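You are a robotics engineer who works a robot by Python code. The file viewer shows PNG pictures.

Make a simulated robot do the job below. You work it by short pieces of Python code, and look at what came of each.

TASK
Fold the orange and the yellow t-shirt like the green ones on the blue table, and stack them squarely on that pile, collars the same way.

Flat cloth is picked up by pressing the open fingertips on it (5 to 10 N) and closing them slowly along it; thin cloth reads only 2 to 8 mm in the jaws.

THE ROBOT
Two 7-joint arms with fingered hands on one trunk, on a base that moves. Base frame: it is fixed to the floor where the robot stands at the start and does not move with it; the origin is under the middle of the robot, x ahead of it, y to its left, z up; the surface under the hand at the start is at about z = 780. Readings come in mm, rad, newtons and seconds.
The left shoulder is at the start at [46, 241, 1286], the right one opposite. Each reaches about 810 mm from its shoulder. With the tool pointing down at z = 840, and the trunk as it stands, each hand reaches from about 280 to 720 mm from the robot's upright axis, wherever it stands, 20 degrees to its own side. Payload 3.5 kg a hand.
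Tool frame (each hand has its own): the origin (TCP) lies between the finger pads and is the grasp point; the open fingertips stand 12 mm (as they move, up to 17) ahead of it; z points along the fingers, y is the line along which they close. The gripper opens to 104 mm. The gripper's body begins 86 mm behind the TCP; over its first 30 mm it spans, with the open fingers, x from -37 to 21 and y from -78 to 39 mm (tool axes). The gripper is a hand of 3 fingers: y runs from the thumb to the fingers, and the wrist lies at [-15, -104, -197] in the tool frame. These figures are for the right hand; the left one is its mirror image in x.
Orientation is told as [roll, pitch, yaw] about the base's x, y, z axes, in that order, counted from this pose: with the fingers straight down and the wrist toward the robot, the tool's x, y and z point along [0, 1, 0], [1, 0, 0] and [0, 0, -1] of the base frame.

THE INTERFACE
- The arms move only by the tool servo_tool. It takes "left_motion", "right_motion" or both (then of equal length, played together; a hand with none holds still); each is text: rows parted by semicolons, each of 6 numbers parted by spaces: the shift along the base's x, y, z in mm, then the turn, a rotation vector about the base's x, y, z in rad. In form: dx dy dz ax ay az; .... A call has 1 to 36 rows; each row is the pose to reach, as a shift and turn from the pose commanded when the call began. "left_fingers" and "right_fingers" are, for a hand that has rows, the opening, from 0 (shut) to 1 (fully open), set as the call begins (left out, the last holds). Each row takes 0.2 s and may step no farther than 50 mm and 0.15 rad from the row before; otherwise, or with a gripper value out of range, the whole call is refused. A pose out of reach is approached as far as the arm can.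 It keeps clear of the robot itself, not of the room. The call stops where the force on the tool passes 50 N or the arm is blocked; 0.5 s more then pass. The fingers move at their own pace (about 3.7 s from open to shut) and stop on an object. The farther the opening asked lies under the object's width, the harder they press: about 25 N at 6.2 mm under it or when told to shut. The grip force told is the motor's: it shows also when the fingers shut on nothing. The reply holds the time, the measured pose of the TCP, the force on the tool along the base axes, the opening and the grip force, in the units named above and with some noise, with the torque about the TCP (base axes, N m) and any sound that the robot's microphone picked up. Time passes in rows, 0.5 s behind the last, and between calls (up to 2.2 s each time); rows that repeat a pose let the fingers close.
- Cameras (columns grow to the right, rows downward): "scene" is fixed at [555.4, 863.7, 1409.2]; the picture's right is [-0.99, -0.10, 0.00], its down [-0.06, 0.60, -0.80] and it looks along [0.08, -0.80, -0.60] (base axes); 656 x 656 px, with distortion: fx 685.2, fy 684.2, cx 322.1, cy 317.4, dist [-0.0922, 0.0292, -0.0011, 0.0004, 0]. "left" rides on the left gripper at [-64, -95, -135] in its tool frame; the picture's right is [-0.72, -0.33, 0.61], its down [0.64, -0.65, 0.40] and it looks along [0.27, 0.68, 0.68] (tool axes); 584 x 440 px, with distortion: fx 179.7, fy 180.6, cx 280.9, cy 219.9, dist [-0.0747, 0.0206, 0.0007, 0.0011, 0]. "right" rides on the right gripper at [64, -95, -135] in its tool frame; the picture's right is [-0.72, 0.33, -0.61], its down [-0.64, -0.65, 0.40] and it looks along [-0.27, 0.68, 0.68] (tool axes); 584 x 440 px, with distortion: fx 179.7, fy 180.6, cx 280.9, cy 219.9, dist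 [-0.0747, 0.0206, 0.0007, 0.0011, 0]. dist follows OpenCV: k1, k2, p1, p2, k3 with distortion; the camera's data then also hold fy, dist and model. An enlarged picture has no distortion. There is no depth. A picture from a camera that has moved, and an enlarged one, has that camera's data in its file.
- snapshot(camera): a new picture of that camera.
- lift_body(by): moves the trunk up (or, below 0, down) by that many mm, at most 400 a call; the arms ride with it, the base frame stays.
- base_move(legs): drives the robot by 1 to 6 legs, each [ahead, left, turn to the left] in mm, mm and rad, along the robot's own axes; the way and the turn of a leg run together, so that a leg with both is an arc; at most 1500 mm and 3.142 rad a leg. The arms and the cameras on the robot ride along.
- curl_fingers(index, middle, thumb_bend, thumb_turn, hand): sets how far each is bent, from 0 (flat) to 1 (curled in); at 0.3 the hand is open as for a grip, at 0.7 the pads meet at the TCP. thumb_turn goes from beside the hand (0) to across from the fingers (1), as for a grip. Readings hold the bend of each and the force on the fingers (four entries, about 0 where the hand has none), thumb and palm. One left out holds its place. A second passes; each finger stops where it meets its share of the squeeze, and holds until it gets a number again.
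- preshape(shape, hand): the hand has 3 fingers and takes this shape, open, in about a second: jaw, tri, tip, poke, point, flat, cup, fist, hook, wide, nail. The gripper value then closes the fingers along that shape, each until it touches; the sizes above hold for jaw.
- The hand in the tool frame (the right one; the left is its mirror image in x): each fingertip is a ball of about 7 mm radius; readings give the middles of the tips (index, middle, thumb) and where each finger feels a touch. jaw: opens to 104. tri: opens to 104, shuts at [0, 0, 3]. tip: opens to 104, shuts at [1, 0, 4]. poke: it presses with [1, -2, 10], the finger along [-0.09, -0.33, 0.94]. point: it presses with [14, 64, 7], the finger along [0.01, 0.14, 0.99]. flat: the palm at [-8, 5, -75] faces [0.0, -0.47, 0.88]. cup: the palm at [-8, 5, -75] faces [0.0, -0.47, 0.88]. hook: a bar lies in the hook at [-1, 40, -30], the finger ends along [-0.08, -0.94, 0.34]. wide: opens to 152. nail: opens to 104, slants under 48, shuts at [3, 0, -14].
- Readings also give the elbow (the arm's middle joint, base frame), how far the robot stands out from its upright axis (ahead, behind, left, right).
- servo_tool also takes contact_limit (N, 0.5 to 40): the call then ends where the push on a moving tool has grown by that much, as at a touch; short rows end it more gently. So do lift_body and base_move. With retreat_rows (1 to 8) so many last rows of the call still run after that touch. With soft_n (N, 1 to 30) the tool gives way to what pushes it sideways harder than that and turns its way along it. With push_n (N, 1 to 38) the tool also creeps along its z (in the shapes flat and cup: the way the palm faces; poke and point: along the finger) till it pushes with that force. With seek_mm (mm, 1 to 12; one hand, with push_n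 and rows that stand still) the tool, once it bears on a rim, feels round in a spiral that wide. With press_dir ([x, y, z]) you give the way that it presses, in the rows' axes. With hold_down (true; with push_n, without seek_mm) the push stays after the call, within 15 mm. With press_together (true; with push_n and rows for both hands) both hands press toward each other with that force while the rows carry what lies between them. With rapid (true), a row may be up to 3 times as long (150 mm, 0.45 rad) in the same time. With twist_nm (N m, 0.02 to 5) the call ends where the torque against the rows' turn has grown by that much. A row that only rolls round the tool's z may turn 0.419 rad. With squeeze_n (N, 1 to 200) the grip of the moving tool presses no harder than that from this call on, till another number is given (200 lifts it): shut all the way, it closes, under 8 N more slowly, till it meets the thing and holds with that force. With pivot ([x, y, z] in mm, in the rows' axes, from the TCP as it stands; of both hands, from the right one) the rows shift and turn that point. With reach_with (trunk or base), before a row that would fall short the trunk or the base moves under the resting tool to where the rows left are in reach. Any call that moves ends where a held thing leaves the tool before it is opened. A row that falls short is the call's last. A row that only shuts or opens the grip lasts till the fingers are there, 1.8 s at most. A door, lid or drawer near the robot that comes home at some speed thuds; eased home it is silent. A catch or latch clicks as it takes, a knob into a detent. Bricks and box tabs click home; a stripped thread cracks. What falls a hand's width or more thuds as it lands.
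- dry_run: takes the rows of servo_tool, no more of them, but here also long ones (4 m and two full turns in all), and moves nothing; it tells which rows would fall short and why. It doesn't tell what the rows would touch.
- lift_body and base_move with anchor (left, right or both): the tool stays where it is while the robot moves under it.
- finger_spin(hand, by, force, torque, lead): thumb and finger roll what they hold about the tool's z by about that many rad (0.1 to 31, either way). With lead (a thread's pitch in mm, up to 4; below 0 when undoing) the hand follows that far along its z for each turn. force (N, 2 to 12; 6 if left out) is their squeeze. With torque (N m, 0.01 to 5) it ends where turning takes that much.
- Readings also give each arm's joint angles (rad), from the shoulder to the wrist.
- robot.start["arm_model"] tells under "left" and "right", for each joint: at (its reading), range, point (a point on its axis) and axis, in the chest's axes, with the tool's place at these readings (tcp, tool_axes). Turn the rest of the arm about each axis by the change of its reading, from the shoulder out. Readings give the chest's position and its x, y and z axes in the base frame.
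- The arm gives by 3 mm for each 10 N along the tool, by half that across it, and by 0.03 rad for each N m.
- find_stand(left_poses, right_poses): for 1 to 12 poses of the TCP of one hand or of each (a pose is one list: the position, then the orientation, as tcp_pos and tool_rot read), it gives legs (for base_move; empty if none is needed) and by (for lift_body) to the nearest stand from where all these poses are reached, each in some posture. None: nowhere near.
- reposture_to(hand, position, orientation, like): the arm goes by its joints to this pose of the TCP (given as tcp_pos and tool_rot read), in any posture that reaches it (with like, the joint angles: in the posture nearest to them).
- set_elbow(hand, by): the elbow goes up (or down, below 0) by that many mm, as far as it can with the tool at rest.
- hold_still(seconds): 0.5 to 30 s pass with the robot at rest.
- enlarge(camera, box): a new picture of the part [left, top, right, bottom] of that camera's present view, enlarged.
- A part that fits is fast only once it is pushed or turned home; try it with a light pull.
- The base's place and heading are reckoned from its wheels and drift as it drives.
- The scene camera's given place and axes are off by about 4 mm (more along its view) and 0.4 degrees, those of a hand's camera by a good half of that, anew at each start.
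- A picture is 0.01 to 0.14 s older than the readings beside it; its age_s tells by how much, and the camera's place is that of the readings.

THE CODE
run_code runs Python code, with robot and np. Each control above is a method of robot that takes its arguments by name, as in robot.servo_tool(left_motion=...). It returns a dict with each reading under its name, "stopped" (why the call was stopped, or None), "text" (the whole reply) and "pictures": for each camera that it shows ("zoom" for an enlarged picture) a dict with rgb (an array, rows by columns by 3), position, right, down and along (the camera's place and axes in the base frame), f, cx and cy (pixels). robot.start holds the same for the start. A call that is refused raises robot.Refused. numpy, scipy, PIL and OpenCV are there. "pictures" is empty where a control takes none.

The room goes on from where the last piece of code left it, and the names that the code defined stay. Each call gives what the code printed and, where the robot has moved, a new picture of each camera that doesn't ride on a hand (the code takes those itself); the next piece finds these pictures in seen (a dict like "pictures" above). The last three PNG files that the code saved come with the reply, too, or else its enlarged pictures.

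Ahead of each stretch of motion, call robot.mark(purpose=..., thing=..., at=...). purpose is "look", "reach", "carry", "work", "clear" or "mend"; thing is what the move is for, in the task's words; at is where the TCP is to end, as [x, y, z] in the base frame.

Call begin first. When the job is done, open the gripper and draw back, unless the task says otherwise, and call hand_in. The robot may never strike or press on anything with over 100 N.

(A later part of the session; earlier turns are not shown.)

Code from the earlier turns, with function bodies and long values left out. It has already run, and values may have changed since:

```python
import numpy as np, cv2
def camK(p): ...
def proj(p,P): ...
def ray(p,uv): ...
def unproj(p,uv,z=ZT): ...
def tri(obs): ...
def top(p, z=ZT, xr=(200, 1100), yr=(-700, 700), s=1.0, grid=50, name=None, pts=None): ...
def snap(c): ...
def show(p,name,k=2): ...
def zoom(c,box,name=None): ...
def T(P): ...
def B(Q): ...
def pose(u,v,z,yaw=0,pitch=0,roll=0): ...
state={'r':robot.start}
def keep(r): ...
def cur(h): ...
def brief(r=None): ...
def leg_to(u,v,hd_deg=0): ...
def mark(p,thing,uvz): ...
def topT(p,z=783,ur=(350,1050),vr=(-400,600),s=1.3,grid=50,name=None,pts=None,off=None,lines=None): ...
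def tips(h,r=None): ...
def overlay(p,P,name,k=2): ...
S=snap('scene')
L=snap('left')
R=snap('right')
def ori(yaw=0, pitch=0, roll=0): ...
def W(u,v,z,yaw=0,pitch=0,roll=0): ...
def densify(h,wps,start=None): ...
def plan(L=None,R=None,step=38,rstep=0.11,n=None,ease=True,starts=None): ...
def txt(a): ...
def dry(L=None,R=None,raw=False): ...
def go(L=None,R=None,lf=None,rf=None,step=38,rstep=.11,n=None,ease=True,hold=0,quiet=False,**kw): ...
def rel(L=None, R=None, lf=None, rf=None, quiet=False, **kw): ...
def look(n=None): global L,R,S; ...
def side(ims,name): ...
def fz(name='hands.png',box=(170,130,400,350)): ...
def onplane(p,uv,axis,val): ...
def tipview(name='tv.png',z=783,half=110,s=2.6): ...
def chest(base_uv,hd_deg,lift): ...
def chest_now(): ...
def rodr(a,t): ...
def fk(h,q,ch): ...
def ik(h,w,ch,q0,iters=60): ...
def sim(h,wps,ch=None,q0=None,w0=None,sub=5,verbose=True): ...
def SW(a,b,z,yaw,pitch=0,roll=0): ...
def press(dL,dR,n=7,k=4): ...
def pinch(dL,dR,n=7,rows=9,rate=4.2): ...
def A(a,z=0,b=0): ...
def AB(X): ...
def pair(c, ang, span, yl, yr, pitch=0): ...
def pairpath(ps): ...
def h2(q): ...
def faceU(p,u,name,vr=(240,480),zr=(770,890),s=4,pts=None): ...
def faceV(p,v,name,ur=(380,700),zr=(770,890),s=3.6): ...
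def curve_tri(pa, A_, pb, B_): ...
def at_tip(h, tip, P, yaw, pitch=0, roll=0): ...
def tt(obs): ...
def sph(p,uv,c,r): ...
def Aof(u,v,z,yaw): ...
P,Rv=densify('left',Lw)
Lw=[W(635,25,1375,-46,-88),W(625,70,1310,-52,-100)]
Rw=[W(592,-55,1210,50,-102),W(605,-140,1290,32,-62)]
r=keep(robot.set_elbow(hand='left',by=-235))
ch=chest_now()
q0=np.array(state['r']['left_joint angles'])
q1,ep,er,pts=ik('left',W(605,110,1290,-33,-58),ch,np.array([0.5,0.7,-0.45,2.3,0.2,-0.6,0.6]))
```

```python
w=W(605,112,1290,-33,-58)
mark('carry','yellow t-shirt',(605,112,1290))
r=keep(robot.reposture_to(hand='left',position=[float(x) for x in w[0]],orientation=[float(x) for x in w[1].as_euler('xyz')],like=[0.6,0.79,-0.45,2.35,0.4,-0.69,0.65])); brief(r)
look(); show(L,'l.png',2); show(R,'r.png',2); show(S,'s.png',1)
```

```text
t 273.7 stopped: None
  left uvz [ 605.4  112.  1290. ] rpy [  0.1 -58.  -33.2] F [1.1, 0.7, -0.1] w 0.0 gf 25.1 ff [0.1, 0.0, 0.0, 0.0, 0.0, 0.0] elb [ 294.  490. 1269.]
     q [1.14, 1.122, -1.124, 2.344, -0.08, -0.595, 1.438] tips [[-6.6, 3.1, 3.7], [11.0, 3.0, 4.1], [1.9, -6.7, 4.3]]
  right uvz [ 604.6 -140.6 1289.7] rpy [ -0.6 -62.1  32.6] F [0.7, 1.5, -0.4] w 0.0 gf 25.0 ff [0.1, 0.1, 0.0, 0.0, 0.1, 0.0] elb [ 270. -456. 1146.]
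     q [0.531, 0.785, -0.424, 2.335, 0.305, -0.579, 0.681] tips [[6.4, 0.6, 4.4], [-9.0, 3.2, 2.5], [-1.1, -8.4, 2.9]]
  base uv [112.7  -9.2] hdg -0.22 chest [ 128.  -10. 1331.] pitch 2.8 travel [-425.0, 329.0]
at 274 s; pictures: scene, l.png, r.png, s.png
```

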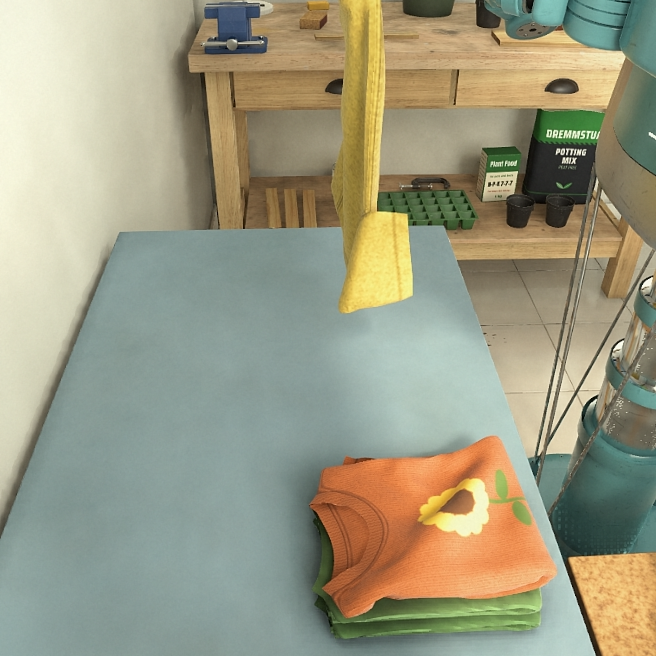

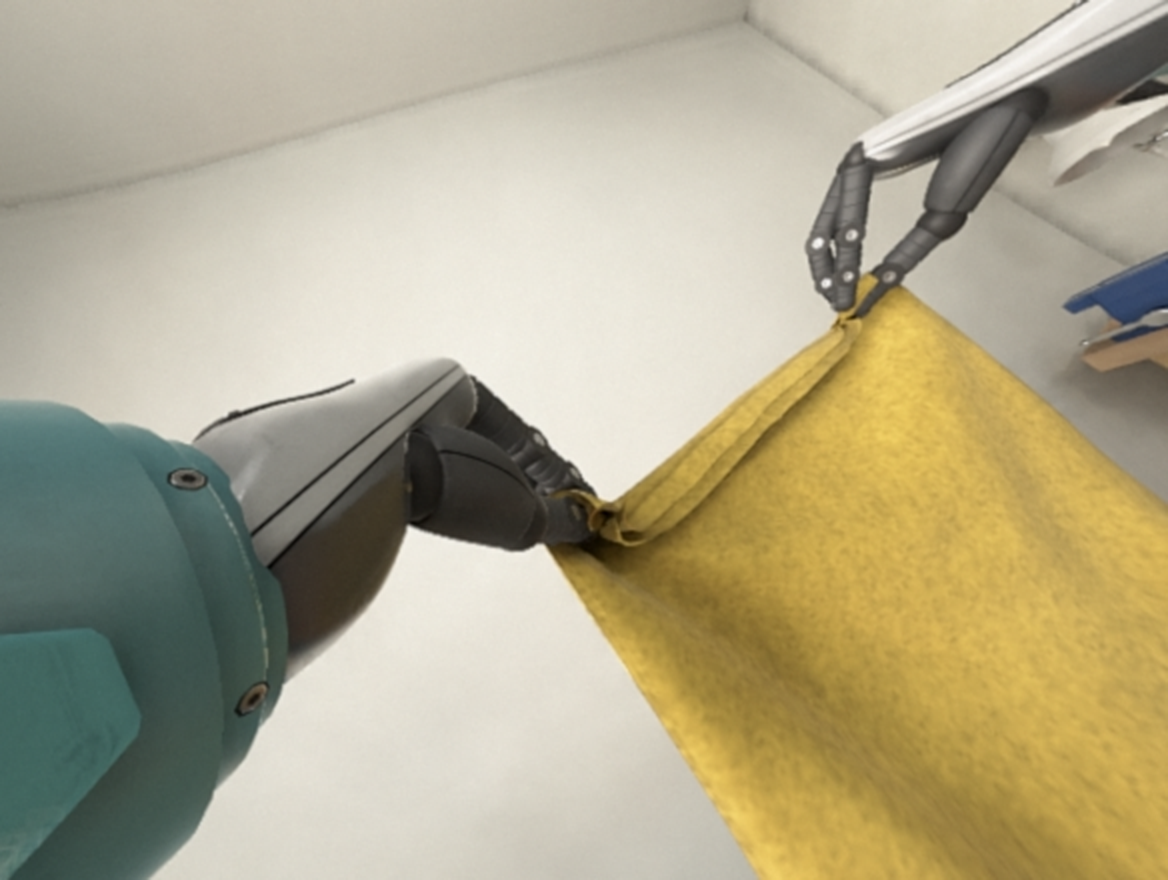

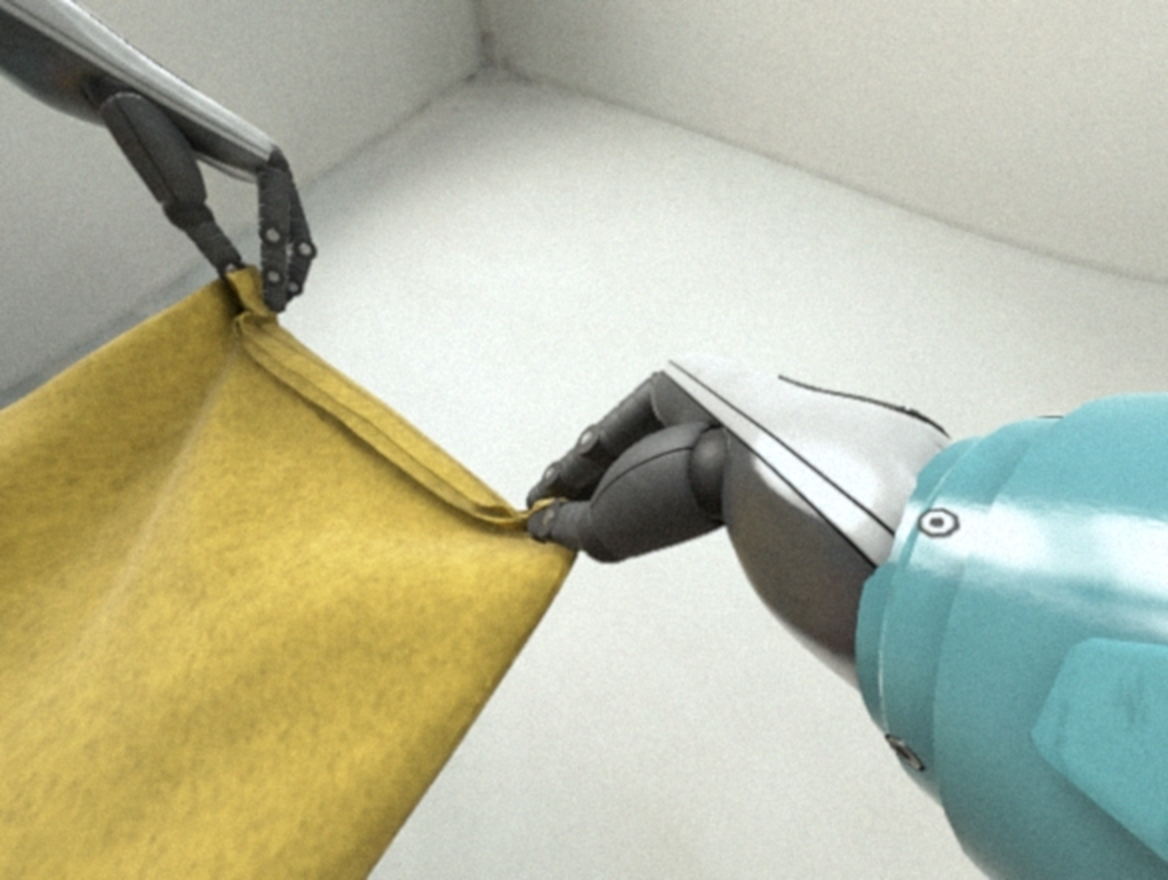

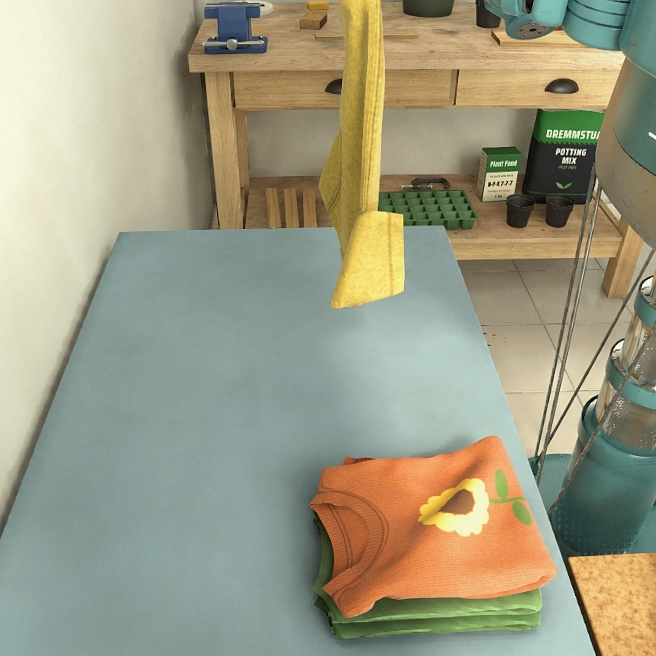

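```python
def both(u,vc,z,span,yaw,pitch,roll): return W(u,vc+span/2,z,-yaw,pitch,-roll),W(u,vc-span/2,z,yaw,pitch,roll)
def bpath(ps):
    z=[both(*p) for p in ps]; return [a for a,b in z],[b for a,b in z]
ch=chest((-90,-45),0,50)
ps=[(402,-50,1290,252,33,-58,0),(365,-50,1200,252,30,-50,5),(345,-50,1080,254,20,-35,15)]
Lw,Rw=bpath(ps)
ol=sim('left',Lw,ch); orr=sim('right',Rw,ch)
ch=chest((-90,-45),0,-175)
ps=[(345,-50,855,254,20,-35,15),(450,-50,845,255,12,-20,22),(560,-50,835,256,8,-10,25),(570,-50,800,256,8,0,25),(570,-50,800,256,8,12,25)]
Lw,Rw=bpath(ps)
ol=sim('left',Lw,ch,ol[-1][0]); orr=sim('right',Rw,ch,orr[-1][0])
print(state['r']['text'][-900:])
```

```text
left [ 402.   76. 1290.] err 0/0.00 worst 0 q [ 1.12  1.12 -1.12  2.37 -0.11 -0.61  1.45] elb [  94.  455. 1271.] wr [ 224.  210. 1306.]
left [ 365.   76. 1200.] err 0/0.00 worst 0 q [ 0.91  1.16 -1.17  2.42 -0.26 -0.61  1.52] elb [  67.  462. 1250.] wr [ 193.  212. 1245.]
left [ 345.   77. 1080.] err 0/0.00 worst 0 q [ 0.76  1.1  -1.27  2.32 -0.26 -0.64  1.57] elb [  63.  452. 1218.] wr [ 186.  205. 1173.]
right [ 402. -176. 1290.] err 0/0.00 worst 0 q [ 0.57  0.85 -0.44  2.36  0.39 -0.63  0.69] elb [  77. -504. 1168.] wr [ 223. -310. 1306.]
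right [ 365. -176. 1200.] err 0/0.00 worst 0 q [ 0.3   0.9  -0.42  2.42  0.3  -0.58  0.71] elb [  24. -513. 1150.] wr [ 193. -312. 1245.]
right [ 345. -177. 1080.] err 0/0.00 worst 0 q [ 0.13  0.84 -0.5   2.32  0.27 -0.61  0.74] elb [  -8. -500. 1127.] wr [ 186. -305. 1173.]
left [345.  77. 855.] err 7/0.01 worst 7 q [ 0.74  1.17 -1.23  2.46 -0.41 -0.7   1.61] elb [ 88. 462. 989.] wr [192. 207. 942.]
left [450.  77. 845.] err 0/0.00 worst 0 q [ 1.16  0.99 -1.31  2.13  0.35 -0.69  1.37] elb [ 165.  433. 1004.] wr [313. 197. 976.]
left [560.  78. 835.] err 0/0.00 worst 0 q [ 1.44  0.74 -1.46  1.57  0.93 -0.58  1.03] elb [ 237.  378. 1029.] wr [442. 193. 987.]
left [570.  78. 800.] err 0/0.00 worst 0 q [ 1.48  0.62 -1.52  1.34  1.27 -0.63  0.79] elb [ 258.  349. 1030.] wr [480. 189. 972.]
left [570.  78. 800.] err 0/0.00 worst 0 q [ 1.52  0.51 -1.5   1.11  1.53 -0.84  0.6 ] elb [ 277.  317. 1038.] wr [518. 183. 990.]
right [ 345. -177.  855.] err 0/0.00 worst 0 q [ 0.03  0.85 -0.38  2.49  0.16 -0.62  0.76] elb [  -3. -505.  901.] wr [ 186. -305.  948.]
right [ 450. -178.  845.] err 0/0.00 worst 0 q [ 0.58  0.75 -0.57  2.13  0.58 -0.89  0.74] elb [ 114. -479.  901.] wr [ 313. -296.  976.]
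right [ 560. -178.  835.] err 0/0.00 worst 0 q [ 0.94  0.54 -0.67  1.57  0.83 -0.95  0.56] elb [ 204. -426.  924.] wr [ 442. -293.  987.]
right [ 570. -178.  800.] err 0/0.00 worst 0 q [ 1.03  0.46 -0.71  1.34  0.93 -1.03  0.48] elb [ 227. -402.  934.] wr [ 480. -289.  972.]
right [ 570. -178.  800.] err 0/0.00 worst 0 q [ 1.17  0.37 -0.74  1.11  1.02 -1.21  0.45] elb [ 256. -378.  960.] wr [ 518. -283.  990.]
ertips: [[-6.6, 3.1, 3.7], [11.0, 3.0, 4.1], [1.9, -6.7, 4.3]]
left_joint angles: [1.14, 1.122, -1.124, 2.344, -0.08, -0.595, 1.438]
left_elbow: [224.0, 526.0, 1269.0]
right_tcp_pos: [618.2, -56.2, 1289.7]
right_tool_rot: [-0.01, -1.084, 0.707]
right_contact_force: [0.7, 1.5, -0.4]
right_moment: [0.0, 0.01, 0.01]
right_grip_width: 0.0
right_grip_force: 25.0
right_shape: jaw
right_bend: [0.71, 0.71, 0.7, 1.0]
right_finger forces: [0.1, 0.1, 0.0, 0.0, 0.1, 0.0]
right_fingertips: [[6.4, 0.6, 4.4], [-9.0, 3.2, 2.5], [-1.1, -8.4, 2.9]]
right_joint angles: [0.531, 0.785, -0.424, 2.335, 0.305, -0.579, 0.681]
right_elbow: [330.0, -415.0, 1146.0]
trunk travel left (down, up): [-425.0, 329.0]
robot x, y, heading: [112.9, 6.4, 0.134]
stands out: [520.0, 240.0, 570.0, 520.0]
chest position: [128.0, 7.8, 1330.8]
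chest axes: [[0.9903, 0.1297, -0.0495], [-0.1298, 0.9915, 0.0], [0.0491, 0.0064, 0.9988]]
at 274 s; pictures: none, as the robot has not moved
```

```python
mark('carry','yellow t-shirt',(345,77,970))
r=keep(robot.base_move(legs=[leg_to(-90,-45,0)])); brief(r)
if not r['stopped']:
    Lw,Rw=bpath([(365,-48,1200,252,30,-50,5),(345,-45,1080,255,20,-35,15)])
    dry(Lw,Rw)
    r=go(Lw,Rw,quiet=True)
    r=keep(robot.lift_body(by=-110)); brief(r)
look(); show(L,'l.png',2); show(R,'r.png',2)
```

```text
t 276.3 stopped: None
  left uvz [ 404.7   78.8 1290.1] rpy [  0.1 -58.  -33. ] F [0.6, 0.7, 0.0] w 0.0 gf 25.2 ff [0.1, 0.1, 0.0, 0.0, 0.0, 0.0] elb [  91.  455. 1269.]
     q [1.138, 1.122, -1.122, 2.344, -0.08, -0.593, 1.436] tips [[-6.6, 3.1, 3.7], [11.0, 3.0, 4.1], [1.9, -6.7, 4.3]]
  right uvz [ 405.2 -173.8 1289.6] rpy [ -0.6 -62.1  32.8] F [0.5, 2.3, -0.5] w 0.0 gf 24.8 ff [0.1, 0.0, 0.1, 0.0, 0.0, 0.0] elb [  71. -491. 1146.]
     q [0.531, 0.785, -0.424, 2.335, 0.307, -0.581, 0.681] tips [[6.4, 0.6, 4.4], [-9.0, 3.2, 2.5], [-1.1, -8.4, 2.9]]
  base uv [-90.4 -41.2] hdg -0.34 chest [ -72.  -45. 1331.] pitch 2.9 travel [-425.0, 329.0]
every row is in reach
t 280.7 stopped: None
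  left uvz [343.9  82.4 970.6] rpy [-14.8 -34.8 -20. ] F [1.0, -0.3, -0.2] w 0.0 gf 25.3 ff [0.0, 0.1, 0.1, 0.0, 0.0, 0.0] elb [  20.  433. 1039.]
     q [0.25, 0.967, -0.637, 2.4, 0.066, -0.634, 1.026] tips [[-6.6, 3.1, 3.7], [11.0, 3.0, 4.1], [1.9, -6.7, 4.3]]
  right uvz [ 344.  -172.3  971.4] rpy [ 15.3 -34.9  19.7] F [0.2, 1.2, -0.7] w 0.0 gf 25.3 ff [0.0, 0.1, 0.0, 0.0, 0.0, 0.1] elb [ -14. -480.  987.]
     q [0.072, 0.733, -0.375, 2.393, 0.344, -0.689, 0.579] tips [[7.1, 0.7, 3.3], [-8.7, 3.0, 3.7], [-1.1, -8.4, 2.9]]
  base uv [-90.7 -41.2] hdg -0.34 chest [ -49.  -45. 1222.] pitch 6.6 travel [-315.0, 439.0]
at 281 s; pictures: scene, l.png, r.png
```

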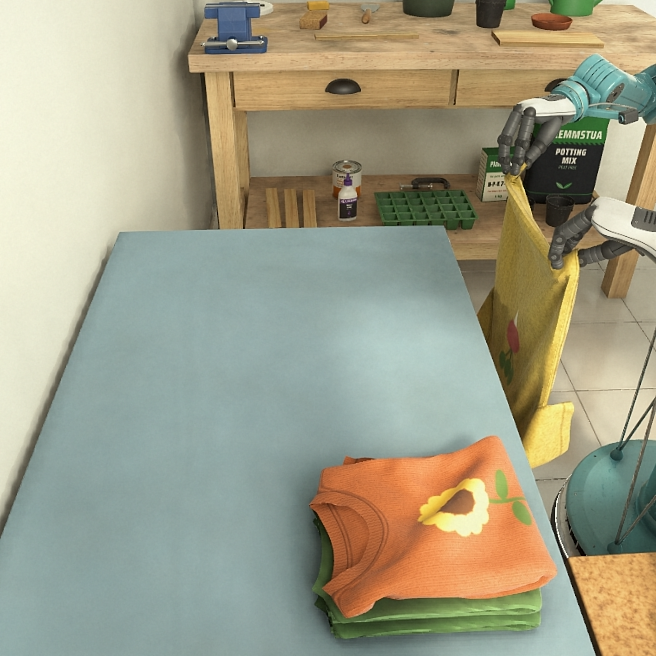

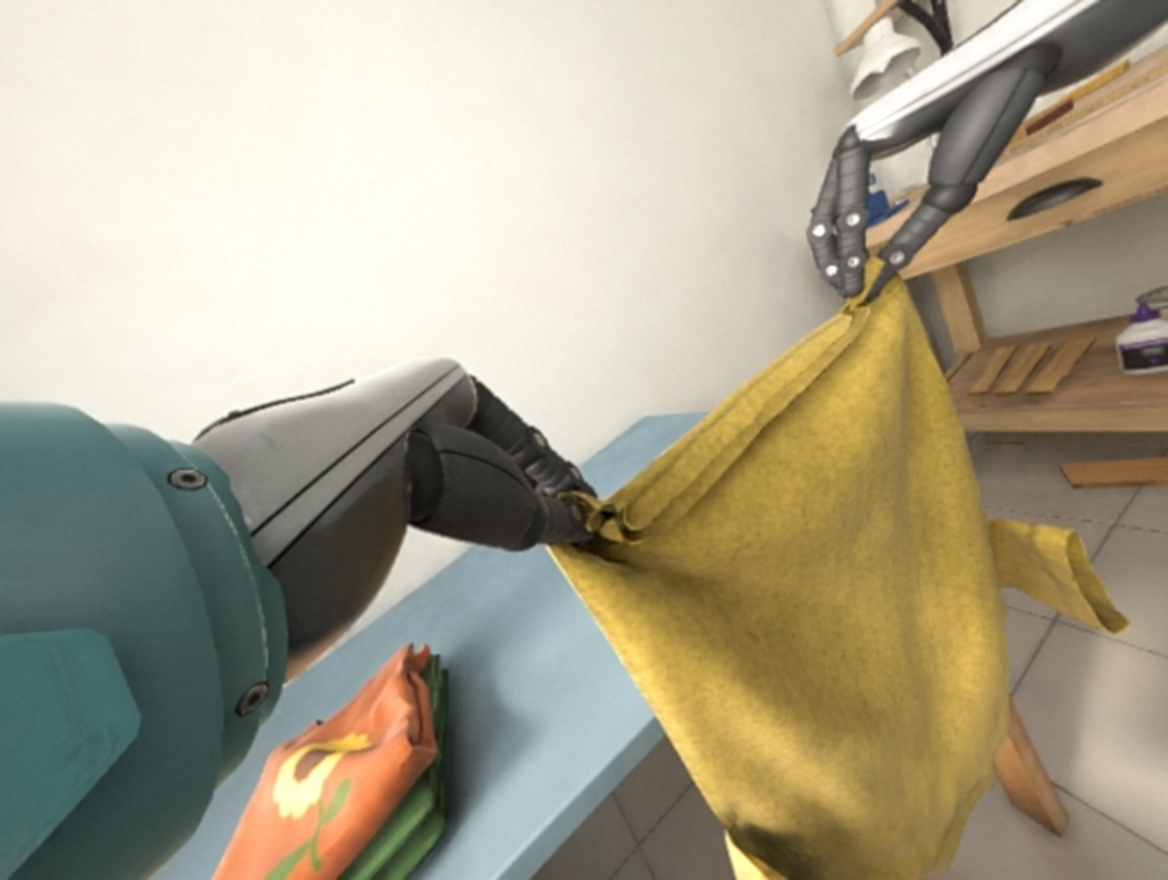

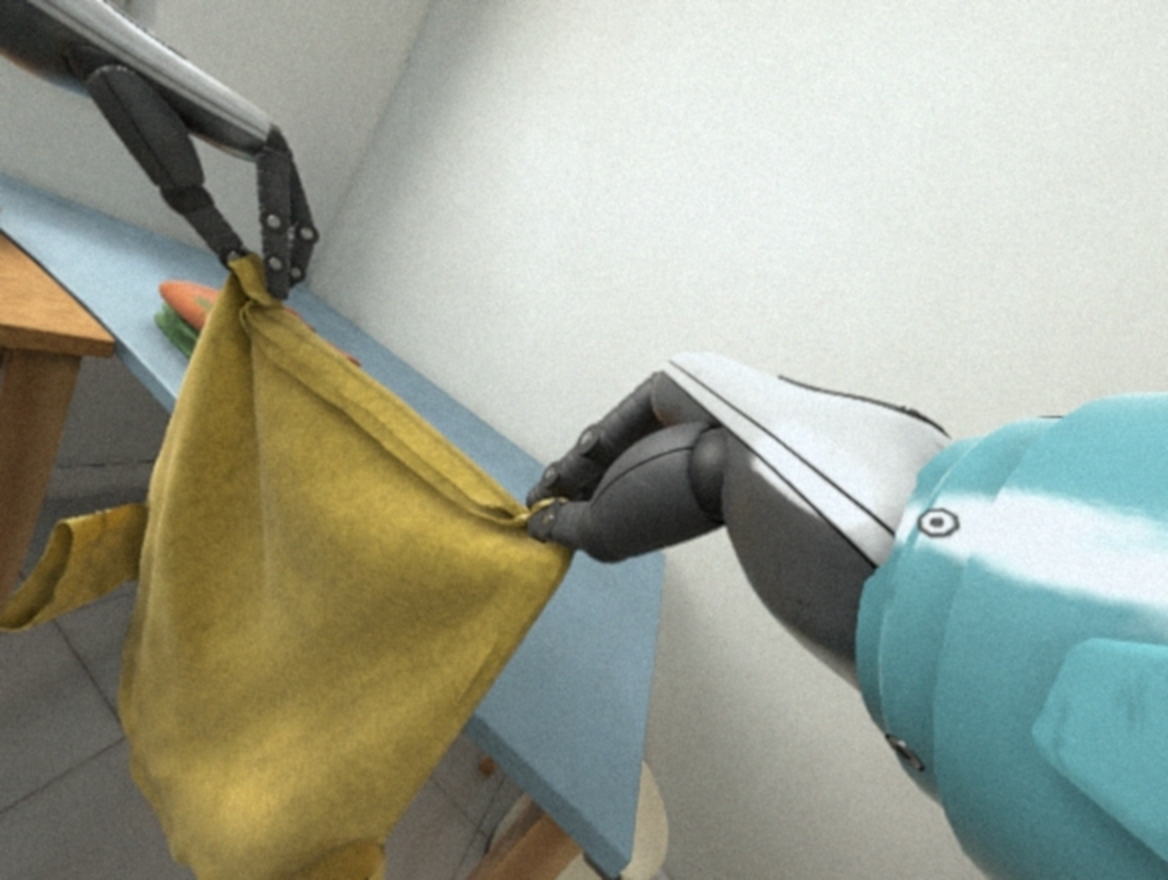

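```python
mark('carry','yellow t-shirt',(590,83,838))
Lw,Rw=bpath([(362,-45,895,255,17,-30,18),(430,-45,852,255,12,-22,22),(590,-45,838,256,8,-10,25)])
sim('left',Lw);sim('right',Rw);dry(Lw,Rw)
go(Lw,Rw,step=30)
look(); show(L,'l.png',2); show(R,'r.png',2)
```

```text
left [362.  83. 895.] err 0/0.00 worst 0 q [ 0.24  0.87 -0.71  2.16  0.05 -0.51  1.01] elb [  20.  413. 1014.] wr [ 210.  208. 1001.]
left [430.  82. 852.] err 0/0.00 worst 0 q [ 0.52  0.76 -0.88  1.83  0.31 -0.49  0.95] elb [  81.  387. 1012.] wr [289. 202. 977.]
left [590.  83. 838.] err 0/0.00 worst 0 q [ 1.16  0.41 -1.33  0.86  1.46 -0.37  0.22] elb [ 224.  289. 1081.] wr [472. 197. 990.]
right [ 362. -172.  895.] err 0/0.00 worst 0 q [ 0.08  0.67 -0.46  2.16  0.35 -0.56  0.54] elb [ -13. -464.  975.] wr [ 210. -298. 1001.]
right [ 430. -172.  852.] err 0/0.00 worst 0 q [ 0.34  0.59 -0.58  1.83  0.52 -0.59  0.52] elb [  51. -440.  972.] wr [ 289. -292.  977.]
right [ 590. -173.  838.] err 0/0.00 worst 0 q [ 0.97  0.29 -0.77  0.85  1.11 -0.59  0.07] elb [ 205. -354. 1042.] wr [ 472. -288.  990.]
every row is in reach
t 284.5 stopped: None
  left uvz [590.5  82.3 838. ] rpy [-25.3 -10.4  -7.9] F [-0.3, -0.3, 0.5] w 0.0 gf 25.2 ff [0.1, 0.0, 0.1, 0.1, 0.1, 0.0] elb [ 221.  287. 1074.]
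     q [1.129, 0.405, -1.257, 0.864, 1.417, -0.394, 0.202] tips [[-6.6, 3.1, 3.7], [10.7, 3.6, 4.7], [1.9, -6.7, 4.3]]
  right uvz [ 590.  -173.   837.3] rpy [ 24.6 -10.5   8.3] F [-0.4, 0.4, 0.2] w 0.0 gf 25.1 ff [0.0, 0.1, 0.0, 0.0, 0.0, 0.0] elb [ 204. -352. 1038.]
     q [0.955, 0.281, -0.731, 0.852, 1.08, -0.604, 0.049] tips [[7.1, 0.7, 3.3], [-8.7, 3.0, 3.7], [-0.6, -6.9, 3.5]]
  base uv [-90.7 -41.1] hdg -0.34 chest [ -49.  -45. 1221.] pitch 6.6 travel [-315.0, 439.0]
  > left joints allow a turn about the tool's z of: [0.0, 0.0]
  > right joints allow a turn about the tool's z of: [0.0, 0.0]
at 285 s; pictures: scene, l.png, r.png
```

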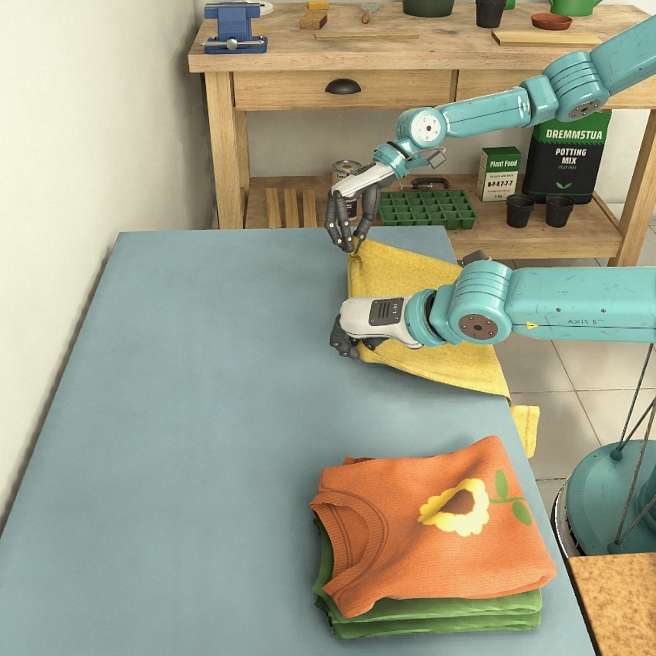

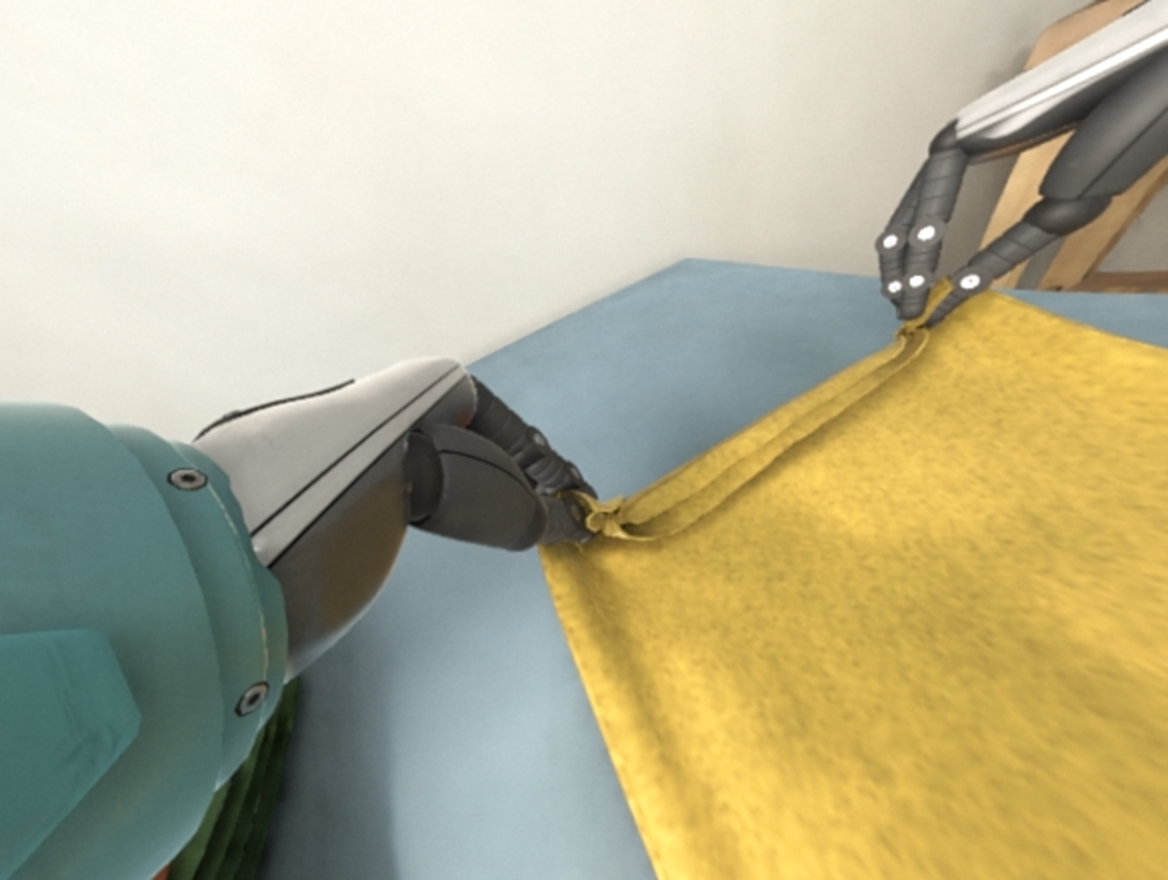

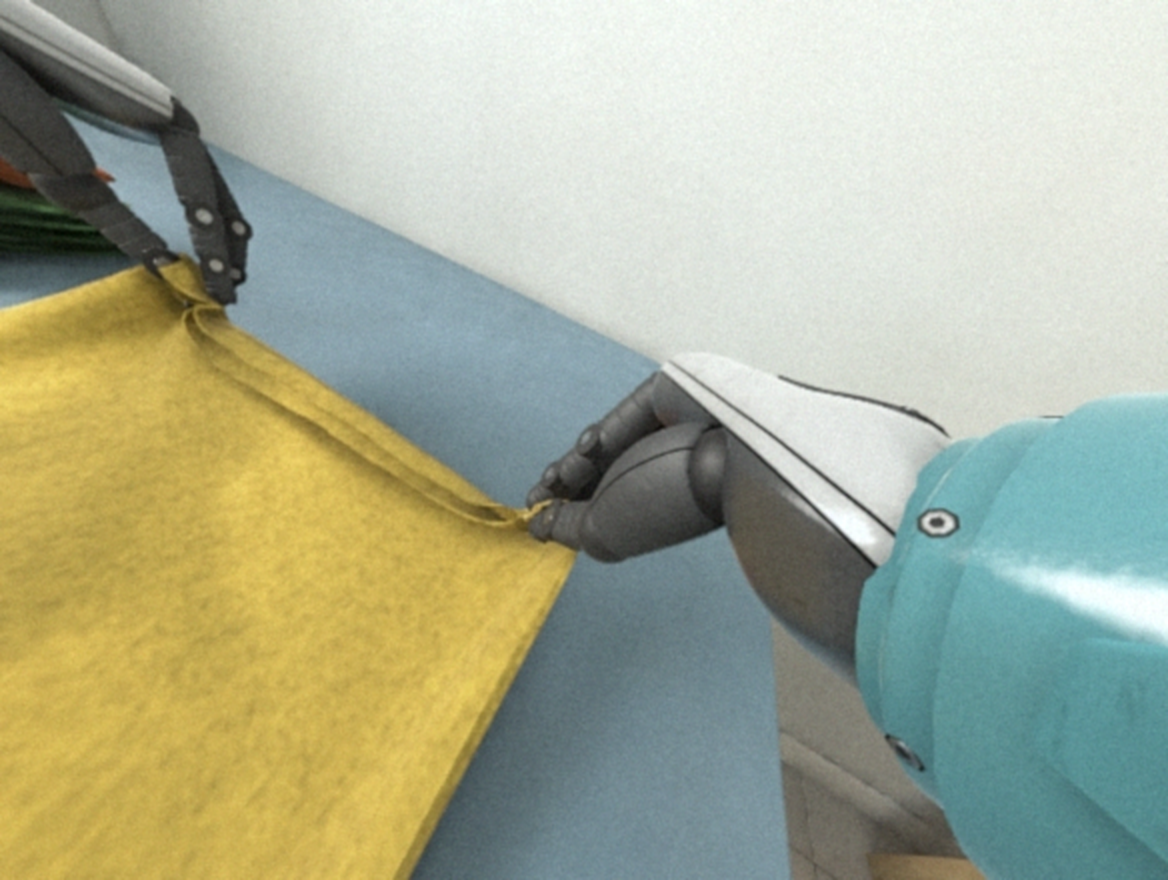

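```python
mark('carry','yellow t-shirt',(815,83,838))
r=keep(robot.base_move(legs=[[225,0,0]])); brief(r)
look(); topT(S,784,(330,950),(-380,300),1.3,name='top.png'); show(L,'l.png',2); show(R,'r.png',2)
```

```text
t 286.9 stopped: None
  left uvz [815.7  79.  837.4] rpy [-25.2 -10.4  -8.2] F [0.5, -0.2, 0.1] w 0.0 gf 25.0 ff [0.0, 0.0, 0.1, 0.0, 0.0, 0.0] elb [ 447.  286. 1074.]
     q [1.127, 0.407, -1.257, 0.867, 1.412, -0.393, 0.208] tips [[-6.6, 3.1, 3.7], [10.7, 3.6, 4.7], [1.9, -6.7, 4.3]]
  right uvz [ 814.3 -176.4  836.7] rpy [ 24.7 -10.    8.1] F [-0.4, 0.3, -0.1] w 0.0 gf 25.0 ff [0.0, 0.0, 0.0, 0.0, 0.1, 0.1] elb [ 428. -353. 1039.]
     q [0.958, 0.279, -0.733, 0.846, 1.082, -0.611, 0.049] tips [[7.1, 0.7, 3.3], [-8.7, 3.0, 3.7], [-0.6, -6.9, 3.5]]
  base uv [135.6 -45. ] hdg -0.62 chest [ 176.  -46. 1221.] pitch 6.6 travel [-315.0, 439.0]
at 287 s; pictures: scene, top.png, l.png, r.png
```

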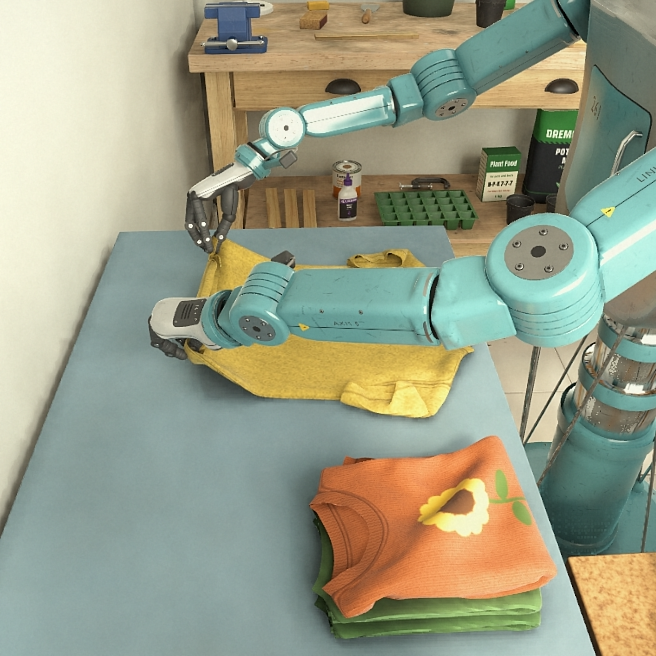

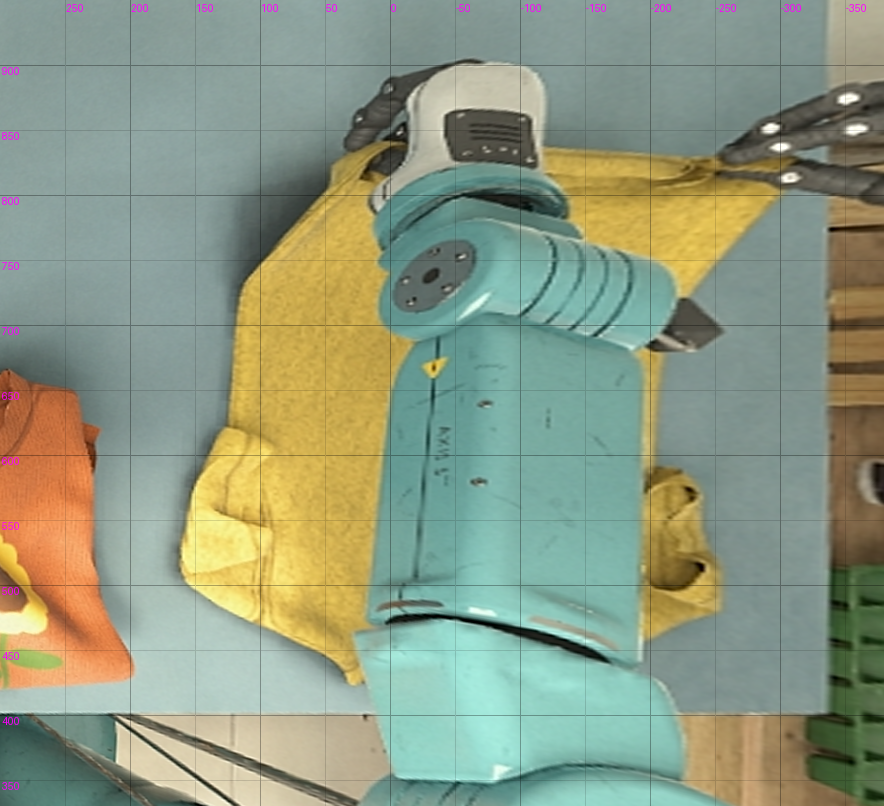

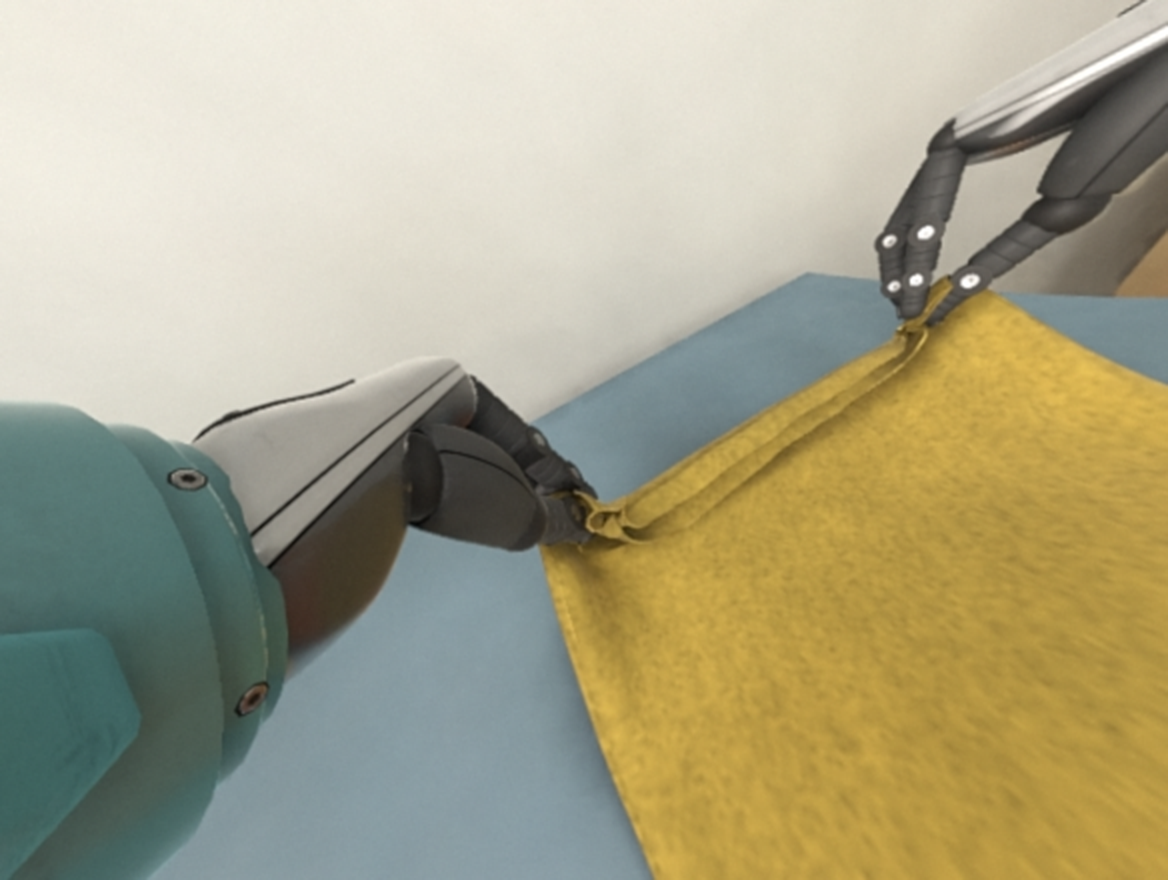

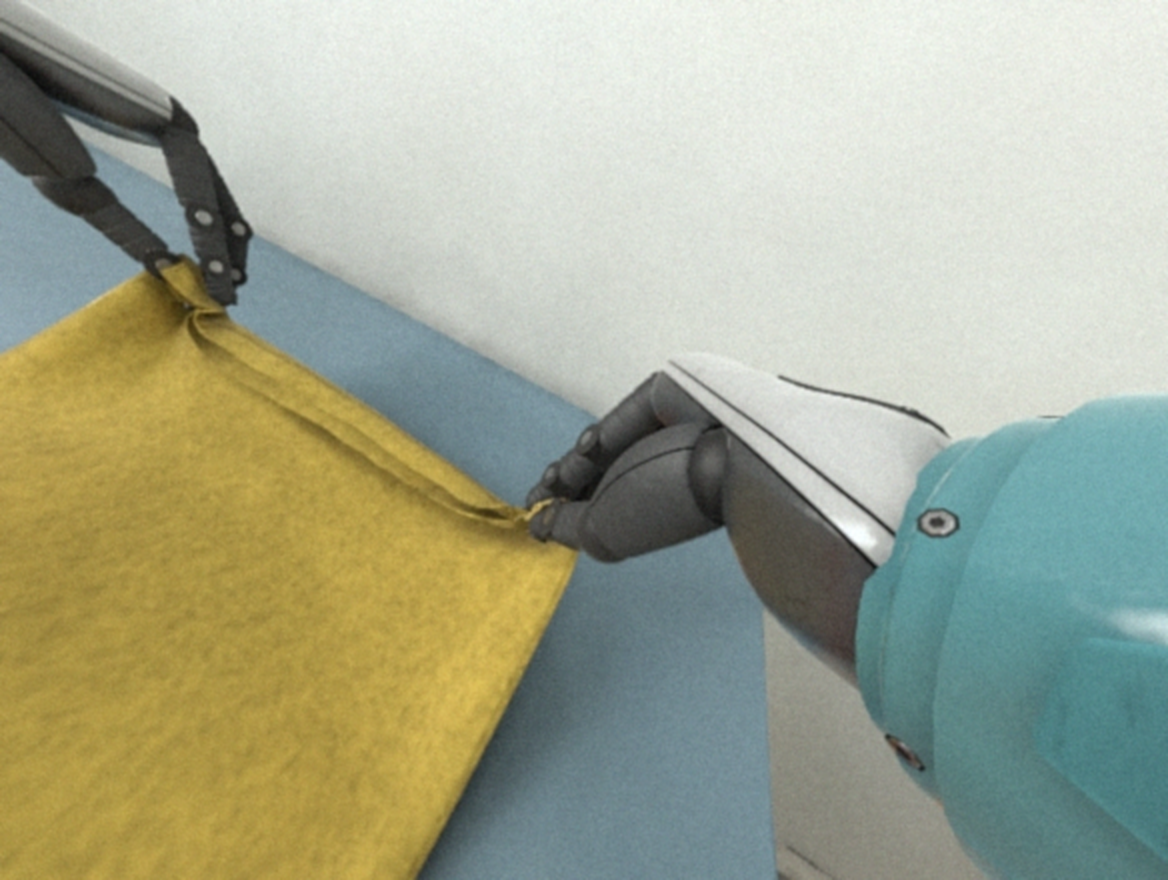

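```python
Z1=zoom('scene',(325,335,490,430),'z1.png')
Z2=zoom('scene',(330,230,440,290),'z2.png')
Z3=zoom('left',(400,180,584,440),'z3.png')
```

```text
at 287 s; pictures: z1.png, z2.png, z3.png
```

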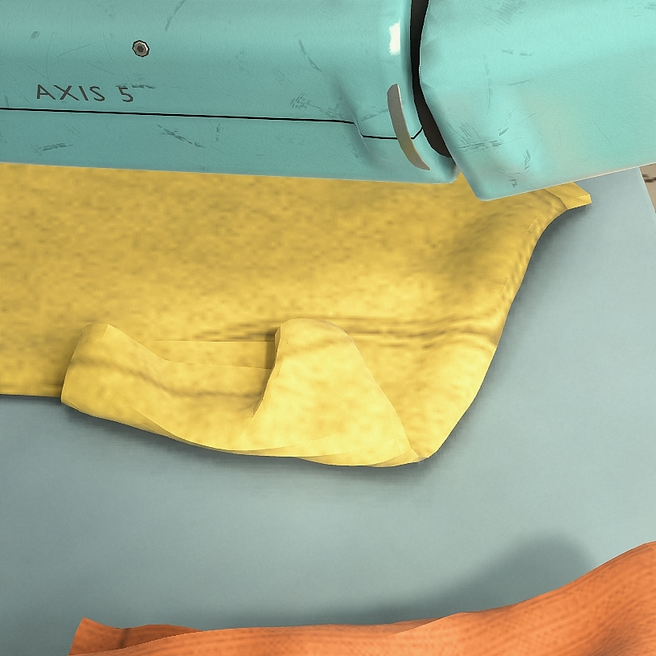

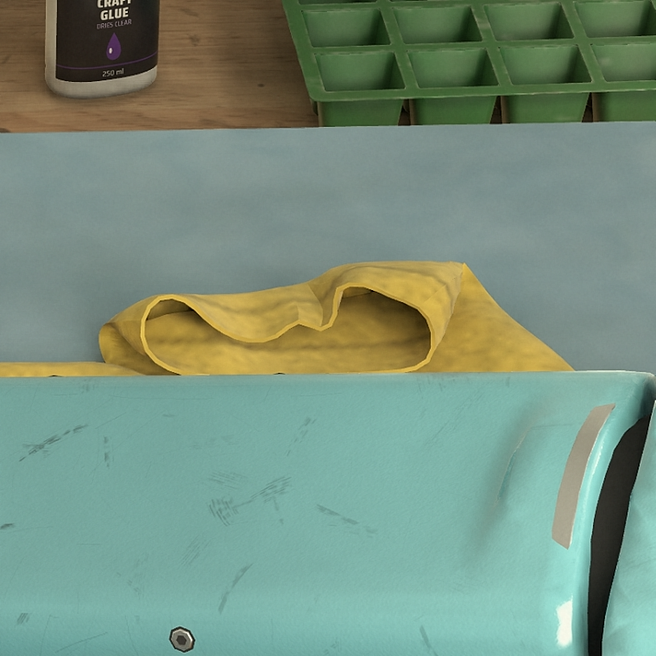

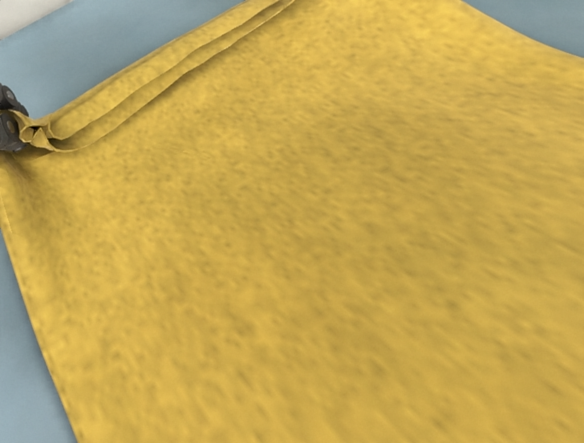

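```python
mark('carry','yellow t-shirt',(830,81,800))
r=keep(robot.base_move(legs=[leg_to(194,-42,0)],anchor='both')); brief(r)
Lw,Rw=bpath([(823,-48,818,258,8,0,25),(830,-48,801,260,8,12,25)])
sim('left',Lw);sim('right',Rw);dry(Lw,Rw)
```

```text
t 289.2 stopped: None
  left uvz [816.9  78.8 837.4] rpy [-25.3 -10.5  -8. ] F [0.3, -0.2, 0.2] w 0.0 gf 25.5 ff [0.0, 0.0, 0.0, 0.0, 0.0, 0.0] elb [ 469.  340. 1059.]
     q [1.012, 0.574, -1.23, 1.276, 0.908, -0.44, 0.731] tips [[-6.6, 3.1, 3.7], [11.7, 2.4, 3.6], [1.9, -6.7, 4.3]]
  right uvz [ 815.  -176.9  836.5] rpy [ 24.6 -10.1   8.2] F [-0.1, 0.1, 0.5] w 0.0 gf 25.0 ff [0.0, 0.0, 0.0, 0.0, 0.0, 0.0] elb [ 438. -398. 1007.]
     q [0.749, 0.454, -0.71, 1.293, 0.857, -0.674, 0.361] tips [[7.1, 0.7, 3.3], [-8.7, 3.0, 3.7], [-0.6, -6.9, 3.5]]
  base uv [193.5 -41.9] hdg 0.12 chest [ 235.  -43. 1221.] pitch 6.6 travel [-315.0, 439.0]
left [823.  81. 818.] err 0/0.00 worst 0 q [ 1.11  0.47 -1.3   1.05  1.24 -0.56  0.5 ] elb [ 494.  312. 1073.] wr [733. 192. 990.]
left [830.  82. 801.] err 0/0.00 worst 0 q [ 1.18  0.26 -1.25  0.61  1.5  -0.77  0.19] elb [ 521.  249. 1083.] wr [778. 187. 991.]
right [ 823. -177.  818.] err 0/0.00 worst 0 q [ 0.87  0.37 -0.74  1.06  0.98 -0.8   0.29] elb [ 469. -375. 1024.] wr [ 733. -288.  990.]
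right [ 830. -178.  801.] err 0/0.00 worst 0 q [ 1.06  0.21 -0.76  0.63  1.09 -0.93  0.12] elb [ 510. -327. 1060.] wr [ 778. -283.  991.]
every row is in reach
at 289 s; pictures: scene
```

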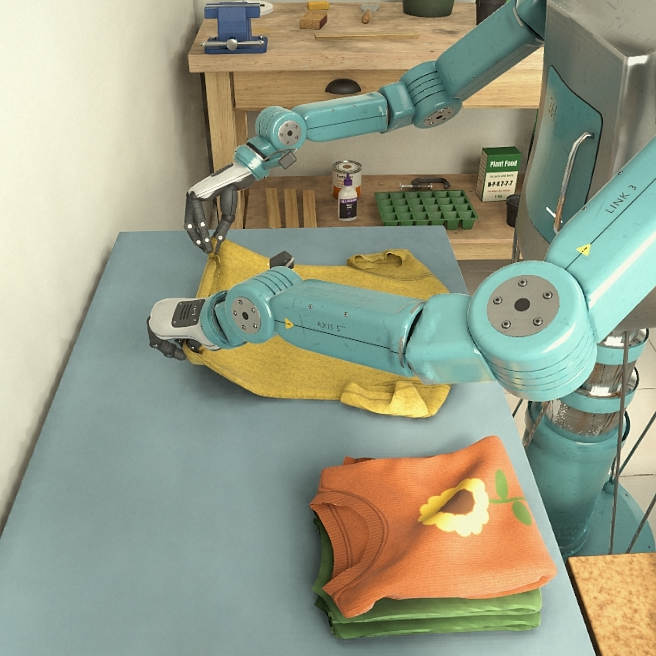

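```python
Lw,Rw=bpath([(823,-48,818,259,8,0,25),(829,-48,804,262,8,10,25)])
go(Lw,Rw,step=12,rstep=.08,quiet=True)
mark('clear','yellow t-shirt',(872,105,835))
Lw,Rw=bpath([(842,-48,804,264,6,4,23)])
go(Lw,Rw,lf=.3,rf=.3,n=6,ease=False,quiet=True)
Lw,Rw=bpath([(866,-48,804,285,0,-8,16),(880,-48,815,305,0,-15,12),(872,-48,850,315,0,-18,10)])
dry(Lw,Rw)
go(Lw,Rw,step=12)
look(); topT(S,784,(380,950),(-340,260),1.5,name='top.png'); show(L,'l.png',2); show(R,'r.png',2)
```

```text
every row is in reach
t 296.0 stopped: None
  left uvz [872.  110.2 849.8] rpy [-10.  -17.6   0.4] F [0.6, 0.7, 0.1] w 31.5 gf 0.1 ff [0.0, 0.0, 0.0, 0.0, 0.0, 0.0] elb [ 489.  312. 1066.]
     q [1.075, 0.473, -1.264, 1.203, 0.295, -0.639, 1.185] tips [[-6.1, 22.7, 4.0], [11.1, 23.2, 3.8], [-0.1, -24.1, 2.6]]
  right uvz [ 872.1 -205.8  849.7] rpy [  9.5 -18.1   0.3] F [0.3, 0.3, -0.2] w 30.4 gf 0.1 ff [0.1, 0.0, 0.1, 0.0, 0.0, 0.0] elb [ 460. -372. 1015.]
     q [0.827, 0.367, -0.757, 1.218, 0.264, -0.696, 0.731] tips [[6.2, 22.8, 4.2], [-11.1, 22.0, 4.9], [-0.1, -23.7, 2.5]]
  base uv [193.7 -41.9] hdg 0.12 chest [ 235.  -43. 1222.] pitch 6.6 travel [-315.0, 439.0]
  > left joints allow a turn about the tool's z of: [0.524, -1.396]
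  > right joints allow a turn about the tool's z of: [1.571, -0.349]
at 296 s; pictures: scene, top.png, l.png, r.png
```

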